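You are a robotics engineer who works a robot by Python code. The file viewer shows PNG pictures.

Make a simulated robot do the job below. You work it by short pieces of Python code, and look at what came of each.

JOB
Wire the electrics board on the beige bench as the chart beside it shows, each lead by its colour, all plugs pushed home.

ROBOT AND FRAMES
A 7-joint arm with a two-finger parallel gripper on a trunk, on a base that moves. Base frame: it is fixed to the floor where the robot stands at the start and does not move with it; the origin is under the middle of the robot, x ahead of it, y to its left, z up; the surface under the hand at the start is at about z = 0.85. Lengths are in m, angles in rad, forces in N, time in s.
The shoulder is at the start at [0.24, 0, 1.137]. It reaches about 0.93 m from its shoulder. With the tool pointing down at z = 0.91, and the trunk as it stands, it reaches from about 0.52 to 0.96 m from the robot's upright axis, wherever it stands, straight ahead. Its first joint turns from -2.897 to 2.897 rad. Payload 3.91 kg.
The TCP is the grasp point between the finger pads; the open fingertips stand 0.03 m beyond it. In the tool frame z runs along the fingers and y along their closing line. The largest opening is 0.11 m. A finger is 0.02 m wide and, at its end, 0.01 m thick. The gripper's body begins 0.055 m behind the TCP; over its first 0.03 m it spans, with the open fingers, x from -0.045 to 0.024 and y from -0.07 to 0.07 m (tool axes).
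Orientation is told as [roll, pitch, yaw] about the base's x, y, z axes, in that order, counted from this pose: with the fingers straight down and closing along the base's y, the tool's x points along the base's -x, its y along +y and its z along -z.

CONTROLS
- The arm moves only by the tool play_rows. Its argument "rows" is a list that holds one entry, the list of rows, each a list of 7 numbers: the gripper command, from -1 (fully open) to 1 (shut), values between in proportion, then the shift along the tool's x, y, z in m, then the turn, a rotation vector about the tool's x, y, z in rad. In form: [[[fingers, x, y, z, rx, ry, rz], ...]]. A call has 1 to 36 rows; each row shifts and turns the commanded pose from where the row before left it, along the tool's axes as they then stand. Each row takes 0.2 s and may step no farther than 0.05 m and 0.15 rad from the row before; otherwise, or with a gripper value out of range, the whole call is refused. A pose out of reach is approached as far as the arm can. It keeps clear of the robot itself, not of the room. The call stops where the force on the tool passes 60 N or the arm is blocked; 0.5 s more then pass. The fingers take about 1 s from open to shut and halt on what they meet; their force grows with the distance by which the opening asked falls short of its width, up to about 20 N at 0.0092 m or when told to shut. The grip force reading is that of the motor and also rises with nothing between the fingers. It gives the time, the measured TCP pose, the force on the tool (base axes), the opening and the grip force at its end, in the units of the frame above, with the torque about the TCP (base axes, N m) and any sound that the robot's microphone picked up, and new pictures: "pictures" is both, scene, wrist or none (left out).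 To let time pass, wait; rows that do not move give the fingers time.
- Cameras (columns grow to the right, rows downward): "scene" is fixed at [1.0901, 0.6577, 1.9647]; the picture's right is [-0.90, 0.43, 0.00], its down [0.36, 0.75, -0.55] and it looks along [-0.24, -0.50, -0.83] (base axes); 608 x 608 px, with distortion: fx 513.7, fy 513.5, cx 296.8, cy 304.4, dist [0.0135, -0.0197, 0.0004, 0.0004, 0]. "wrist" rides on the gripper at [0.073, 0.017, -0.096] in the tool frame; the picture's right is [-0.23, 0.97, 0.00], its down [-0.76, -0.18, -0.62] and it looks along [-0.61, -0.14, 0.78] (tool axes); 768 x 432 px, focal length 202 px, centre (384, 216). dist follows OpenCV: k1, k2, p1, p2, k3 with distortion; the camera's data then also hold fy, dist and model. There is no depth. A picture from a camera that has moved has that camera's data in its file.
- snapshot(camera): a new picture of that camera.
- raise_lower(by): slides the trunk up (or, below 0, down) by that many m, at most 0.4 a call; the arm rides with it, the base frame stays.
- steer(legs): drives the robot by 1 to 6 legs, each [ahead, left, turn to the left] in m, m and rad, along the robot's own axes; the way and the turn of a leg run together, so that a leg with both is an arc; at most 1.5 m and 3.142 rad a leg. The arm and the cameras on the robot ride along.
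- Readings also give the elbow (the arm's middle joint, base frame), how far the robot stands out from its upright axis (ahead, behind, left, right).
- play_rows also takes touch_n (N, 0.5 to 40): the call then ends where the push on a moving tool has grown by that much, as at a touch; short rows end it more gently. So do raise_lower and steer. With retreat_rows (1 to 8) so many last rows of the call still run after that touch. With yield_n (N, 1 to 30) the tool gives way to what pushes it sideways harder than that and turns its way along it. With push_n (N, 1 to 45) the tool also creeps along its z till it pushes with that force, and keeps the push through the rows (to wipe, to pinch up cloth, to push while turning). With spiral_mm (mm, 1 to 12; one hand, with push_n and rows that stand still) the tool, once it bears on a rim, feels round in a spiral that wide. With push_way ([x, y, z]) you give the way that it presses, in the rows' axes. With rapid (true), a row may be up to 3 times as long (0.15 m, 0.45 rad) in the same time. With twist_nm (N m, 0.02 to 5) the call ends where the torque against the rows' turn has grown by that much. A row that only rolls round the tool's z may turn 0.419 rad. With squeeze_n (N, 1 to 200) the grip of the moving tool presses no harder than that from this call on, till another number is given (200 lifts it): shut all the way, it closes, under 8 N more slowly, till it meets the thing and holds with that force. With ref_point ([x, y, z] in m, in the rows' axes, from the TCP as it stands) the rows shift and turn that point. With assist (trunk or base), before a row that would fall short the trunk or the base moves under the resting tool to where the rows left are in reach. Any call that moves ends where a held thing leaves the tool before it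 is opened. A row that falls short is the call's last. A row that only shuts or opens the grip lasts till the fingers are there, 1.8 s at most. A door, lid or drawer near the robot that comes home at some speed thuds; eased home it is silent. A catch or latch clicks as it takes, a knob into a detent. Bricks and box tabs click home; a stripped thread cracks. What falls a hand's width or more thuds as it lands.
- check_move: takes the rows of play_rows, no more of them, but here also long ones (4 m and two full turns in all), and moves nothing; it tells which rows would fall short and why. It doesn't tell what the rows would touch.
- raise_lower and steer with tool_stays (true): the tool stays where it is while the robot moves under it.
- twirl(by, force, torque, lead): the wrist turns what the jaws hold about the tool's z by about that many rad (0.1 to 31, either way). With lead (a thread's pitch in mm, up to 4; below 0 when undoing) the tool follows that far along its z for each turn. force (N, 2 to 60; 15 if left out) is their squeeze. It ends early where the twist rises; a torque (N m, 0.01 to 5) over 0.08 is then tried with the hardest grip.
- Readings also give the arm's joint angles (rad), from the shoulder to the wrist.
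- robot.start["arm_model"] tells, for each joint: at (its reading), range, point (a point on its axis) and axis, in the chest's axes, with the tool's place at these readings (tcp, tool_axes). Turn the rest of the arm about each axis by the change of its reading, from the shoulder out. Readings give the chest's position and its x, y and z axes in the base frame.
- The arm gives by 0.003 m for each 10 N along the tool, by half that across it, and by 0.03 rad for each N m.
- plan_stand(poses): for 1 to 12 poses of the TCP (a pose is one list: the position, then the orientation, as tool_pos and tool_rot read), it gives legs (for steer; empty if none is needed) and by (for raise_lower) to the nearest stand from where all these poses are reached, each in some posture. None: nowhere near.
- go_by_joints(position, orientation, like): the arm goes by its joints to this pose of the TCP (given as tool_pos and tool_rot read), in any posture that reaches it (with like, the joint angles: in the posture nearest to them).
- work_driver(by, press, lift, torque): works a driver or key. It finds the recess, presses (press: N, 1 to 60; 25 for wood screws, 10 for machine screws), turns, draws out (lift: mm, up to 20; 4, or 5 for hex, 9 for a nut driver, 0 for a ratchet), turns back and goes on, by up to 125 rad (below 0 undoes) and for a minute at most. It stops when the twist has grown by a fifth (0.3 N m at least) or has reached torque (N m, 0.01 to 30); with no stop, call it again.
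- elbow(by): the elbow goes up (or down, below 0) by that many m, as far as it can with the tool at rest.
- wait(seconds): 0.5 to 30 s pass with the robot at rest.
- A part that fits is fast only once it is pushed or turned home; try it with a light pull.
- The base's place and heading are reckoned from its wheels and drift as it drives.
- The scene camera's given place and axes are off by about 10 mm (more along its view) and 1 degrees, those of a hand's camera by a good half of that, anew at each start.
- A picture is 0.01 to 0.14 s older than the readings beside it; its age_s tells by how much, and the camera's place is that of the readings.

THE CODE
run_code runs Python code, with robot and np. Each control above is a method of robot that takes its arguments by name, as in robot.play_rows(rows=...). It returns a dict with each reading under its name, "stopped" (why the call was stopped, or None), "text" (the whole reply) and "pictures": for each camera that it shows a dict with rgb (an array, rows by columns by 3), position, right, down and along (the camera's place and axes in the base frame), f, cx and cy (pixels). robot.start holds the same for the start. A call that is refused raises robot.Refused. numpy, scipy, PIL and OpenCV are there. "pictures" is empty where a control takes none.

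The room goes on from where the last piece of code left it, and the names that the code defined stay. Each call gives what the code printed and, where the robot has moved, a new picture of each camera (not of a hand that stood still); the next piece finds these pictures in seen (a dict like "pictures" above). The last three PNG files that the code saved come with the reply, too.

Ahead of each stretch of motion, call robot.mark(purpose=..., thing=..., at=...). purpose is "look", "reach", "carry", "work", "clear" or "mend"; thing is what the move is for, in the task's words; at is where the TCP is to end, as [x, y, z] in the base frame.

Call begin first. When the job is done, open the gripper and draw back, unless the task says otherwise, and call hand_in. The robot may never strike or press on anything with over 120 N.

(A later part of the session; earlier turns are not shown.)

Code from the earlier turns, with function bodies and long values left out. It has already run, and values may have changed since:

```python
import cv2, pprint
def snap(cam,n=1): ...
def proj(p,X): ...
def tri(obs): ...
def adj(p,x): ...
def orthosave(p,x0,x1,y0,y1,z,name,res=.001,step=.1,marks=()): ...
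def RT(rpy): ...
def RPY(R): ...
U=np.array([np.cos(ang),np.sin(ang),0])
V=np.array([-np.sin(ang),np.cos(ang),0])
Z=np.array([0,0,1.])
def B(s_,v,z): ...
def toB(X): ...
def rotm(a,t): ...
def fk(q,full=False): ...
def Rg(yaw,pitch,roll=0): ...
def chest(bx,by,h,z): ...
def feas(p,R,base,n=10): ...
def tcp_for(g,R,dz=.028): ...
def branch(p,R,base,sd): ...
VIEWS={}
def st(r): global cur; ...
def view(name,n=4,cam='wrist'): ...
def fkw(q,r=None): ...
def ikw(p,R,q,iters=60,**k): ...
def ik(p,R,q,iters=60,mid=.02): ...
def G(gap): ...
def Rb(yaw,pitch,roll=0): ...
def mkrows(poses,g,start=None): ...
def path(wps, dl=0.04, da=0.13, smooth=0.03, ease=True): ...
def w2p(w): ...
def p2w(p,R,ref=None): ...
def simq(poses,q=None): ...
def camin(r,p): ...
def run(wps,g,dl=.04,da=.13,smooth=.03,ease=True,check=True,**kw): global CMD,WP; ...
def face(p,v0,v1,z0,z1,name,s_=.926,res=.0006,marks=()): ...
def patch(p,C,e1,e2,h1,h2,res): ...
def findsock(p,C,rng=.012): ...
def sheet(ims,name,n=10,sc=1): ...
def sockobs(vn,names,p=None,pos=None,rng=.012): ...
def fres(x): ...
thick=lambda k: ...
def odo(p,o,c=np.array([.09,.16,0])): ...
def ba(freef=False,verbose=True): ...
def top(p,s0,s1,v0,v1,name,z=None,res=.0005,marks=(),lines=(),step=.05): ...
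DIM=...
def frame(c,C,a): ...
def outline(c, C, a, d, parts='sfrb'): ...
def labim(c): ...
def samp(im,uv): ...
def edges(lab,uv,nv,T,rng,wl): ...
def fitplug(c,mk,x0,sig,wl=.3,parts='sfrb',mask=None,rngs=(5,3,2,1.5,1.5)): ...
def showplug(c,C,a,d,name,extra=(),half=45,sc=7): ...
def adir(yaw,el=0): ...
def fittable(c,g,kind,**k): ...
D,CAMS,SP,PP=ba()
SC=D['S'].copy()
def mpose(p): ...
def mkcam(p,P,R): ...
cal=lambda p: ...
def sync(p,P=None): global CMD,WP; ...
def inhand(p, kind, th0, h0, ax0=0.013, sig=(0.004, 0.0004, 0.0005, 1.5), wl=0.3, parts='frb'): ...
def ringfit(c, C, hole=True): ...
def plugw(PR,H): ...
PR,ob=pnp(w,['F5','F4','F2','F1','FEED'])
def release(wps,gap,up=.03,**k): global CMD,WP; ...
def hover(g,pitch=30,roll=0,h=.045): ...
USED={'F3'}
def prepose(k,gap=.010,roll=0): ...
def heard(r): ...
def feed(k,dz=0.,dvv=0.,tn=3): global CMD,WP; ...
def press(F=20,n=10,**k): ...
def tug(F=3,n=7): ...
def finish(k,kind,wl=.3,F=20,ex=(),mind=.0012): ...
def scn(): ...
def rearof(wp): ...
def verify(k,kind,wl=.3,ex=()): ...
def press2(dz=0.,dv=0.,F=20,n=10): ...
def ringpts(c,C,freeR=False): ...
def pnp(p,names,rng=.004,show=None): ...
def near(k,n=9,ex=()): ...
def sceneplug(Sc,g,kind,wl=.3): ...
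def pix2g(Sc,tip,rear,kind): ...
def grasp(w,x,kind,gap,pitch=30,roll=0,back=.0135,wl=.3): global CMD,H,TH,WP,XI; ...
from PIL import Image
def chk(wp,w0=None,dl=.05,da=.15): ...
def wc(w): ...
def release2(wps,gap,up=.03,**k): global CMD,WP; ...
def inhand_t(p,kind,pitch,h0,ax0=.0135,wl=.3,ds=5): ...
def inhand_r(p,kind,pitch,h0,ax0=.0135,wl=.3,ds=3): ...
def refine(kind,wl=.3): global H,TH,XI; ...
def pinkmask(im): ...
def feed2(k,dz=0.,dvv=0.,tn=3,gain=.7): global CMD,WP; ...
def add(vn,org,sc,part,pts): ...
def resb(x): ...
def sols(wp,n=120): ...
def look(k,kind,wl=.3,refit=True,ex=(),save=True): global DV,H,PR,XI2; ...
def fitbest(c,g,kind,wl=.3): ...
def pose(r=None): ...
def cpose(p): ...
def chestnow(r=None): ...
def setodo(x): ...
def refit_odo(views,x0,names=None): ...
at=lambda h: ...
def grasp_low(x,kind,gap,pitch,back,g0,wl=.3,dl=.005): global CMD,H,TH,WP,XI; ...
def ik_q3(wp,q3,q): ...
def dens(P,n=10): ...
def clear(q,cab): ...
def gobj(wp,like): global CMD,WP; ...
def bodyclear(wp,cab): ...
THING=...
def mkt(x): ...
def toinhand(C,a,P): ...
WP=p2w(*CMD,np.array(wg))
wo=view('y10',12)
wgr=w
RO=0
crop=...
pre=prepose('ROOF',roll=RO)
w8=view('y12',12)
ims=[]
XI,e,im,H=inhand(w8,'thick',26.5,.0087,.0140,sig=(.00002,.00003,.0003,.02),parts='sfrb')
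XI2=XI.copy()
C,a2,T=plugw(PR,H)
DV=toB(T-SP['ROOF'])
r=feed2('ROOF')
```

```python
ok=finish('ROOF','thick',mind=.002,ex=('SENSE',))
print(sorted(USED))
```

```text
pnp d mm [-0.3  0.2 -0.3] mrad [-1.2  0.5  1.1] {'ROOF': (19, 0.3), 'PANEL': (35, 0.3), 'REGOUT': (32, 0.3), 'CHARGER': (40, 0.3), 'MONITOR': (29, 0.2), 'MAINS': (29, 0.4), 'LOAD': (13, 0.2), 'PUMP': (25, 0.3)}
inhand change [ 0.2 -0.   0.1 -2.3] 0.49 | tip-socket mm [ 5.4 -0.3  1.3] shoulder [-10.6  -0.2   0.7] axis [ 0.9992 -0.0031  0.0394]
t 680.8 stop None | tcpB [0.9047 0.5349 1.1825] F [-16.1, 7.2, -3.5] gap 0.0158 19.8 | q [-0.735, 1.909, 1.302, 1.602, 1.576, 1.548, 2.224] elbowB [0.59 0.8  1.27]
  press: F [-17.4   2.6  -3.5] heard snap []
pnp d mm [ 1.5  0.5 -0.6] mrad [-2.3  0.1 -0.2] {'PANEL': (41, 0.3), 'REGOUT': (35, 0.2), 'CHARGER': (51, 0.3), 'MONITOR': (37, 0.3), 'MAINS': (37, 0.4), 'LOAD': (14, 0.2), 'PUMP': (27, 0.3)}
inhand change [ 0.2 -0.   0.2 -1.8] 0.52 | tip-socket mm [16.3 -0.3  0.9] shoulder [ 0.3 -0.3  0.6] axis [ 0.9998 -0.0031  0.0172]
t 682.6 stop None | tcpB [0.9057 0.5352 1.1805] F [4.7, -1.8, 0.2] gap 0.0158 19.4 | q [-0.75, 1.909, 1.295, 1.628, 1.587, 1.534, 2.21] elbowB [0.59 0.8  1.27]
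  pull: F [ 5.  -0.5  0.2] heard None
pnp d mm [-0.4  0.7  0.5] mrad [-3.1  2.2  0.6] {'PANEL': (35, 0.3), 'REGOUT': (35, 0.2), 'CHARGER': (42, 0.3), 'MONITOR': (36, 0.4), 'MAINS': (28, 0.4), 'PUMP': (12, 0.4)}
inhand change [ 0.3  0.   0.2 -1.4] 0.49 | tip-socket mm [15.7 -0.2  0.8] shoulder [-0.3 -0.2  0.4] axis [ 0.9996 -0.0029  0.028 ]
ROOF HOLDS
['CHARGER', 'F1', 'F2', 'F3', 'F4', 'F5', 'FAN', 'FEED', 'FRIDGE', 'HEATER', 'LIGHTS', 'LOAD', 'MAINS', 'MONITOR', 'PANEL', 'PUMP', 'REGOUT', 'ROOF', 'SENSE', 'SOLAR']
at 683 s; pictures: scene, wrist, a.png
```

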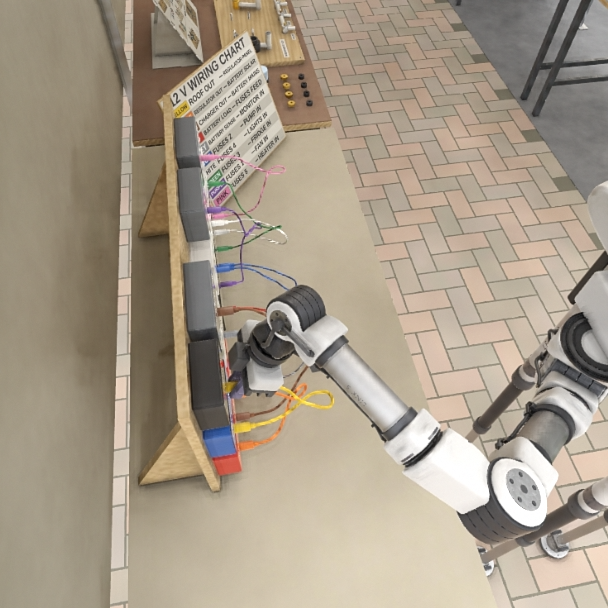

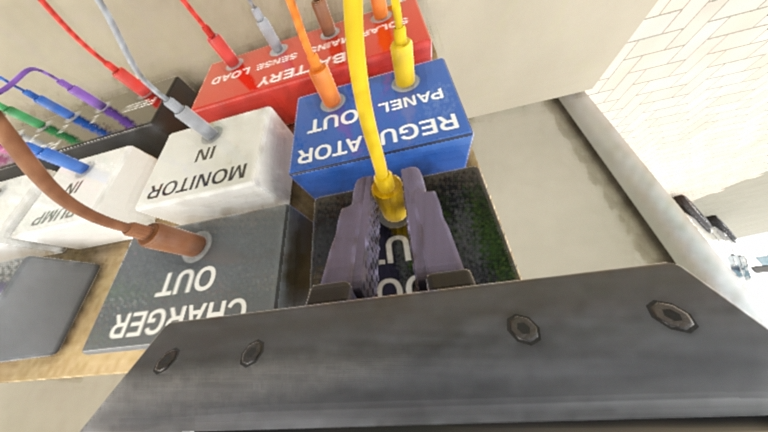

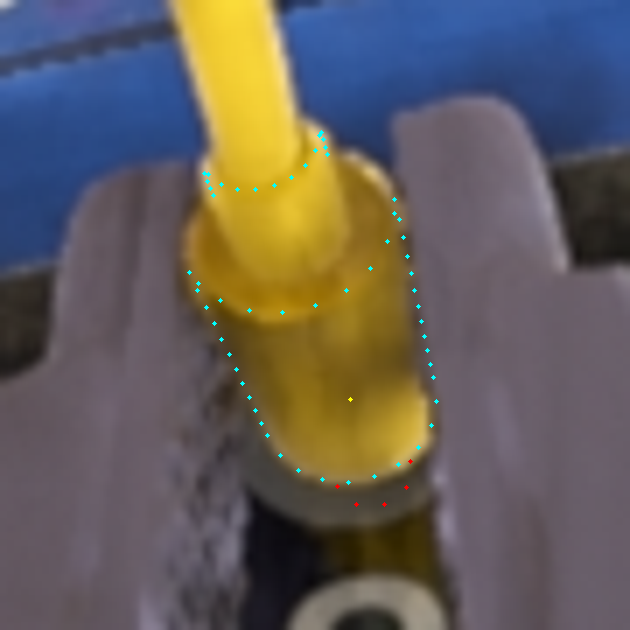

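```python
wp=[[.84,.54,1.225,-3,26,0],[.72,.55,1.25,-22,26,0]]
Q=simq(path([WP]+wp));print(Q[:,:7].max(0).round(2),Q[:,7].max())
robot.mark(purpose='clear',thing=THING,at=list(w2p(wp[-1])[0]))
CMD=pose();WP=p2w(*CMD,WP)
bk=WP.copy();bk[:3]+=toB(-CMD[1][:,2]*.04-U*.006)
ps=path([WP,bk]+wp,.03,.1,.02)
rows=[[G(.03),0,0,0,0,0,0]]+mkrows(ps,[G(.03)]*2+[G(.06)]+[-1]*len(ps))
t=robot.check_move(rows=[rows])['text'];print(t)
if t.startswith('every'):
    r=st(robot.play_rows(rows=[rows]));CMD=ps[-1];WP=np.array(wp[-1],float);print(heard(r))
    w=view('end',12);Sc=adj(snap('scene',12),SC)
    Image.fromarray(cv2.resize(w['rgb'][:300],None,fx=2.2,fy=2.2,interpolation=cv2.INTER_CUBIC)[::-1,::-1]).save('a.png')
    Image.fromarray(cv2.resize(np.rot90(Sc['rgb'][130:490,170:350],-1),None,fx=4.5,fy=4.5,interpolation=cv2.INTER_CUBIC)).save('b.png')
```

```text
[-0.78  1.96  1.26  2.02  1.57  1.74  2.38] 1.4465040664862856e-12
every row is in reach
t 686.0 stop None | tcpB [0.7121 0.5606 1.2751] F [0.6, 0.6, 1.1] gap 0.1102 0.1 | q [-1.072, 1.901, 0.813, 2.011, 1.222, 1.726, 2.384] elbowB [0.5  0.88 1.28]
None
at 686 s; pictures: scene, wrist, a.png, b.png
```

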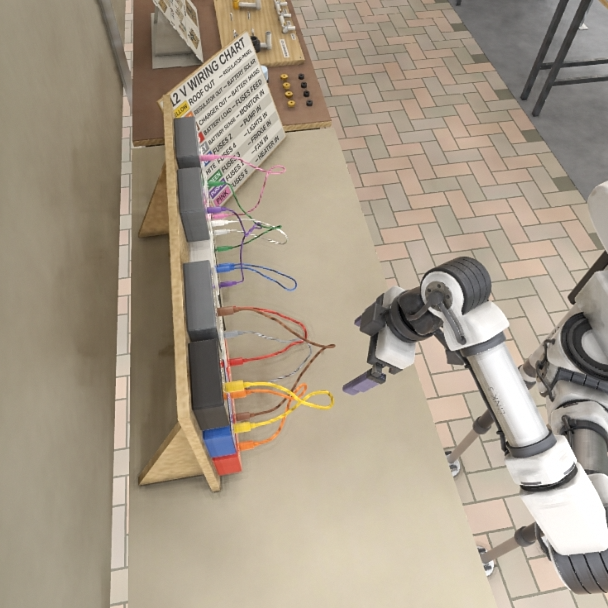

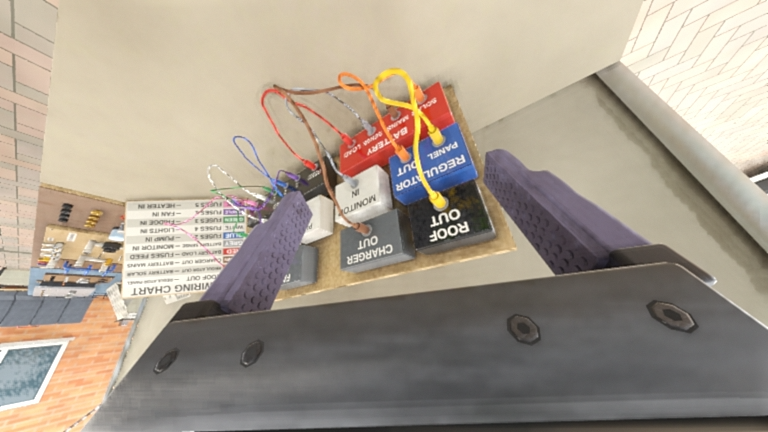

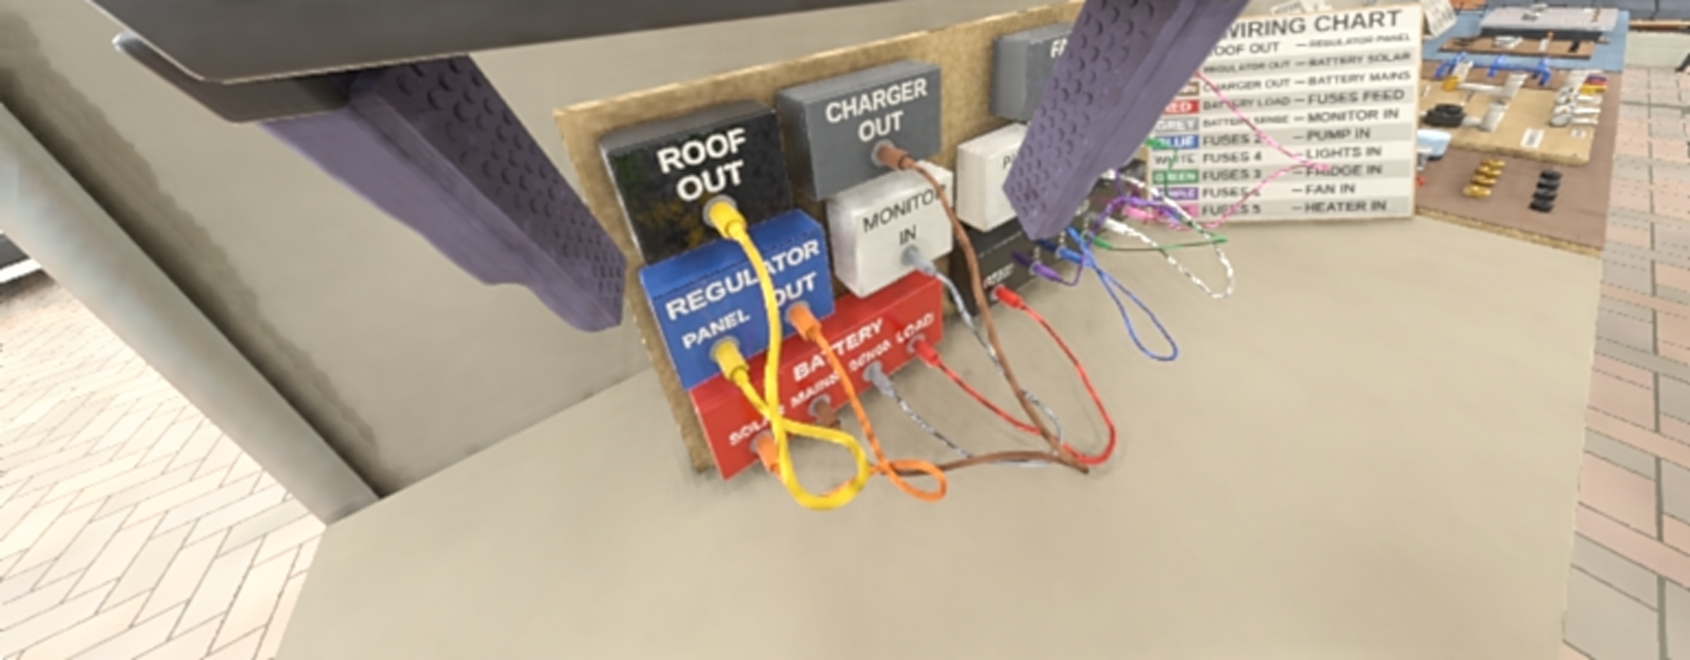

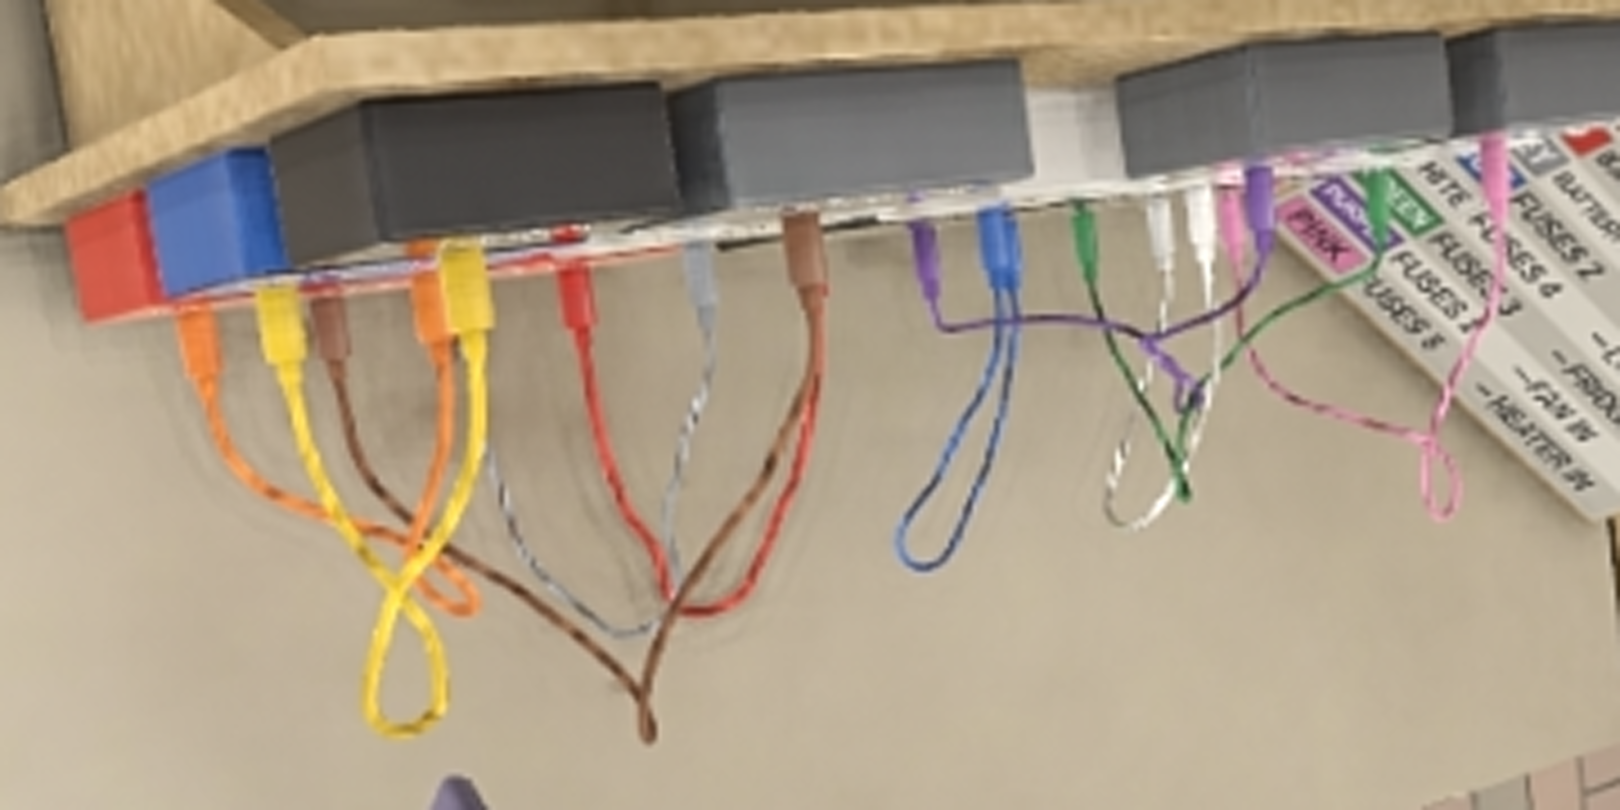

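```python
from PIL import ImageDraw
THICK={'SOLAR','MAINS','LOAD','FEED','PANEL','REGOUT','ROOF','CHARGER'}
allv=dict(VIEWS);cams={}
def camof(n):
    if n not in cams:
        try:cams[n]=cal(VIEWS[n])
        except Exception as ex:cams[n]=None
    return cams[n]
def tile(c,k,lab):
    d=DIM['thick' if k in THICK else 'thin'];C=SP[k]
    pts=[]
    for off,r_ in((0,d['r']),(d['L'],d['r'])):
        th=np.linspace(0,2*np.pi,20,endpoint=False);pts.append(C-U*off+r_*(np.cos(th)[:,None]*V+np.sin(th)[:,None]*Z))
    uv=proj(c,np.vstack(pts));m=(uv.min(0)+uv.max(0))/2;hw=max(14,np.ptp(uv,axis=0).max()*.8);k_=150/hw
    M=np.array([[k_,0,150-k_*m[0]],[0,k_,150-k_*m[1]]]);im=Image.fromarray(cv2.warpAffine(c['rgb'],M,(300,300),flags=cv2.INTER_CUBIC));dr=ImageDraw.Draw(im)
    for p in uv*k_+M[:,2]:dr.ellipse([p[0]-1,p[1]-1,p[0]+1,p[1]+1],fill=(0,255,255))
    dr.text((4,4),lab,fill=(255,0,0));return np.array(im)
Image.fromarray(np.vstack([np.hstack([tile(Sc,k,k) for k in list(SP)[i:i+5]]) for i in range(0,20,5)])).save('a.png')
names=list(VIEWS);print(names[-60:])
sel=[('SOLAR','oh'),('SOLAR','y2'),('MAINS',names[names.index('y4')-1]),('SENSE',names[names.index('y4')-1]),('MONITOR',names[names.index('y4')+1]),('REGOUT',names[names.index('y4')+1]),('LOAD','gy0'),('FEED','gy1'),('F1','gy1'),('PUMP',names[names.index('oh2')+4]),('CHARGER','y12'),('PANEL','y12')]
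Image.fromarray(np.vstack([np.hstack([tile(camof(n),k,k+' '+n) for k,n in sel[i:i+4]]) for i in range(0,12,4)])).save('b.png')
```

```text
['i150', 'i151', 'i152', 'i153', 'i154', 'oh', 'op', 'op2', 'oh2', 'ow', 'g160', 'r161', 'i162', 'i163', 'i164', 'i165', 'i166', 'i167', 'gy0', 'gy1', 'g170', 'gyr', 'i172', 'i173', 'i174', 'i175', 'i176', 'i177', 'y0', 'y1', 'y2', 'g181', 'r182', 'y3', 'i184', 'y4', 'i186', 'i187', 'i188', 'i189', 'i190', 'i191', 'y5', 'y6', 'y7', 'r195', 'i196', 'y8', 'y9', 'y10', 'r200', 'i201', 'y11', 'i203', 'y12', 'i205', 'i206', 'i207', 'i208', 'end']
at 686 s; pictures: a.png, b.png
```

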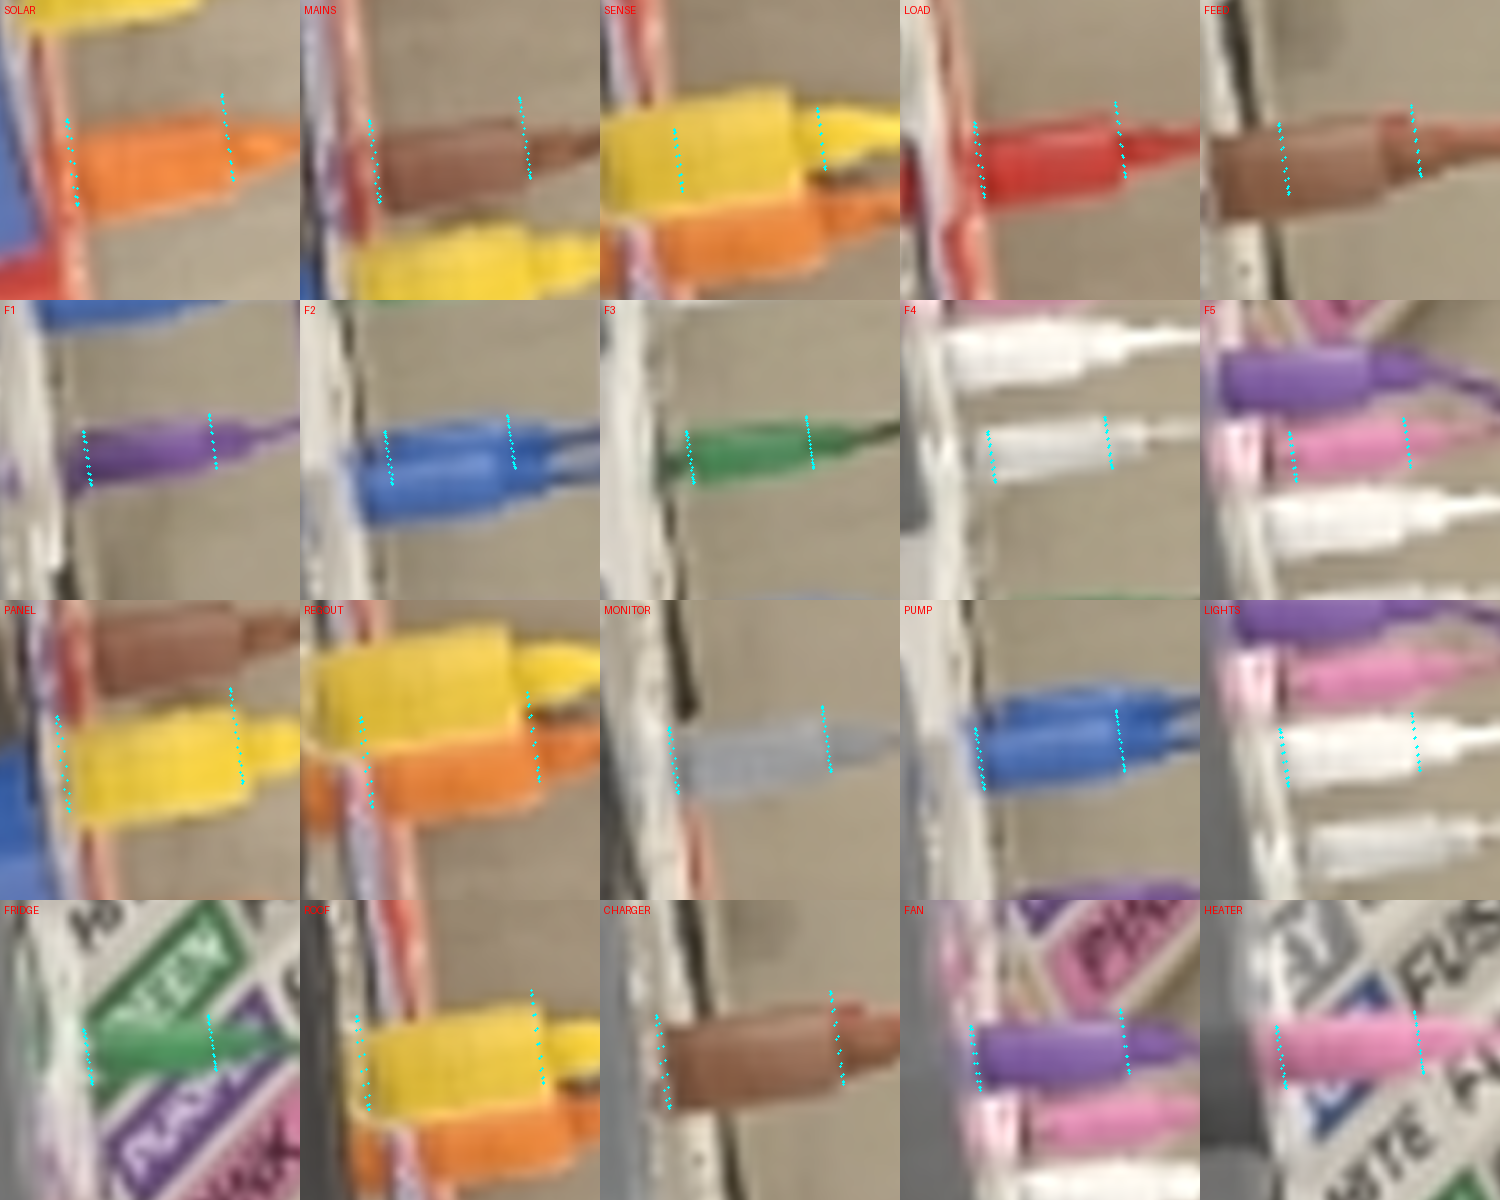

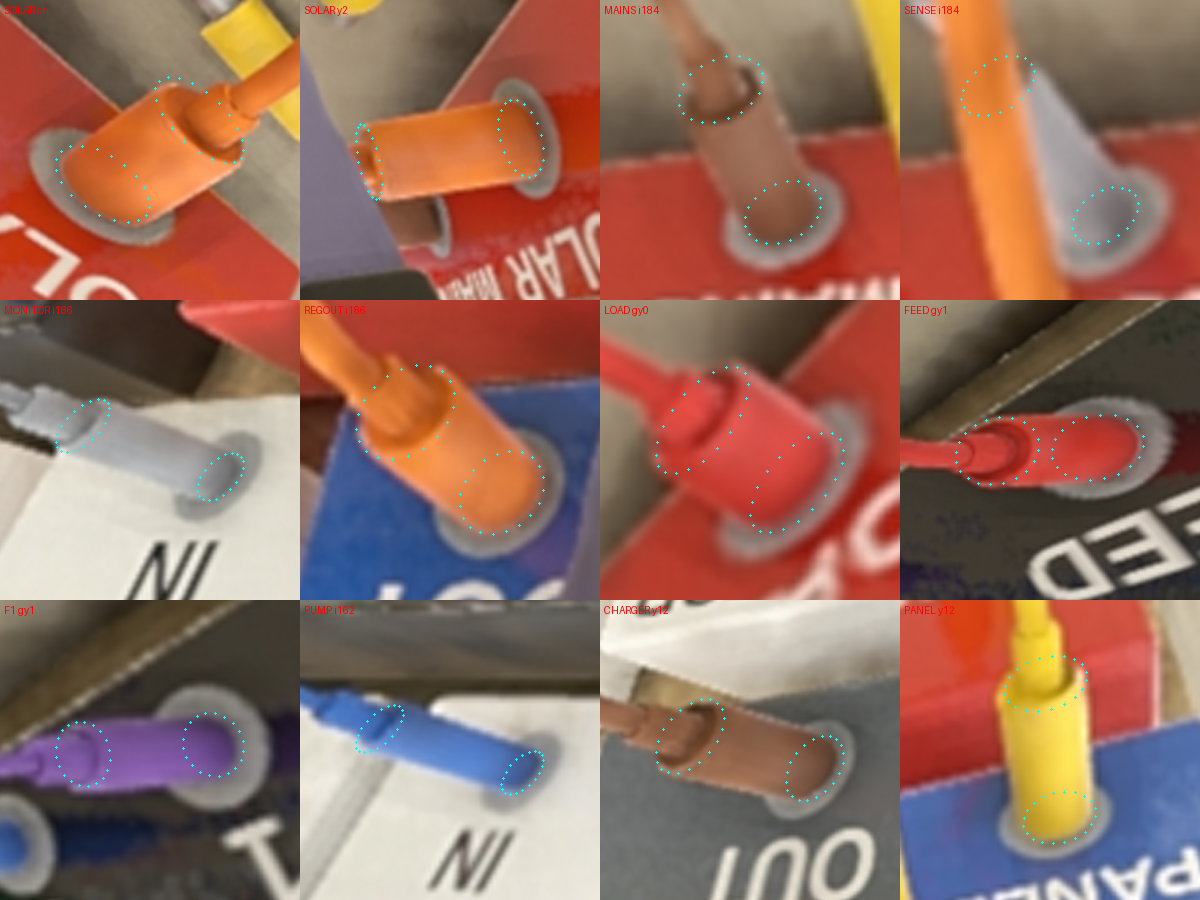

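```python
sel=[('SENSE','i162'),('SENSE','i167'),('SENSE','i191'),('SENSE','i203'),('ROOF','end'),('FEED','i177')]
Image.fromarray(np.vstack([np.hstack([tile(camof(n),k,k+' '+n) for k,n in sel[i:i+3]]) for i in(0,3)])).save('a.png')
s0=robot.start['pictures'].get('scene') if robot.start.get('pictures') else None
if s0 is not None:Image.fromarray(np.hstack([s0['rgb'],Sc['rgb']]).astype(np.uint8)).save('b.png')
```

```text
at 686 s; pictures: a.png, b.png
```

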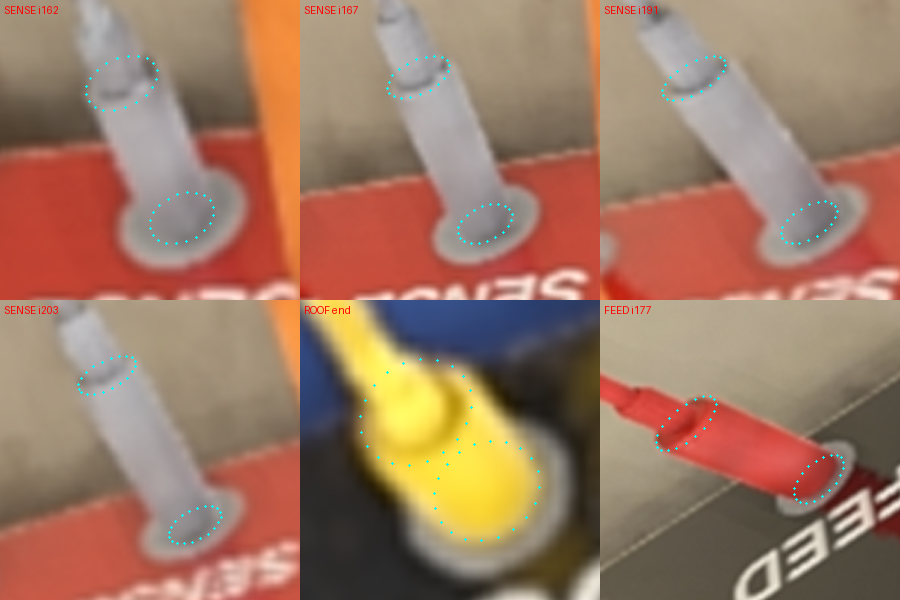

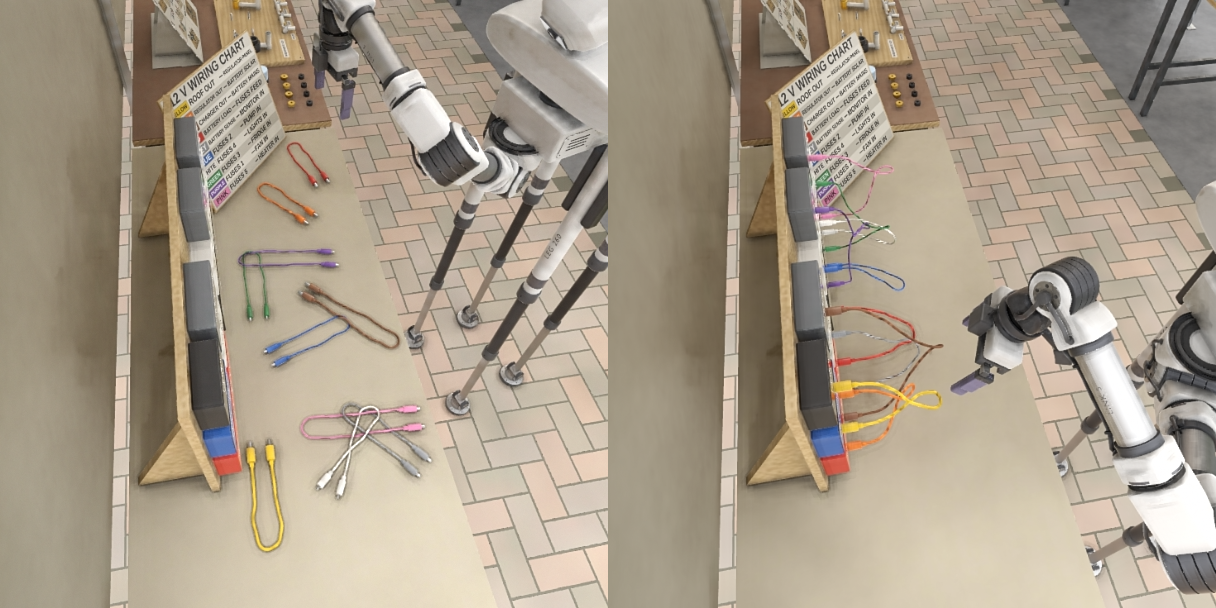

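Request:
hand_in()

```text
Handed in.
```

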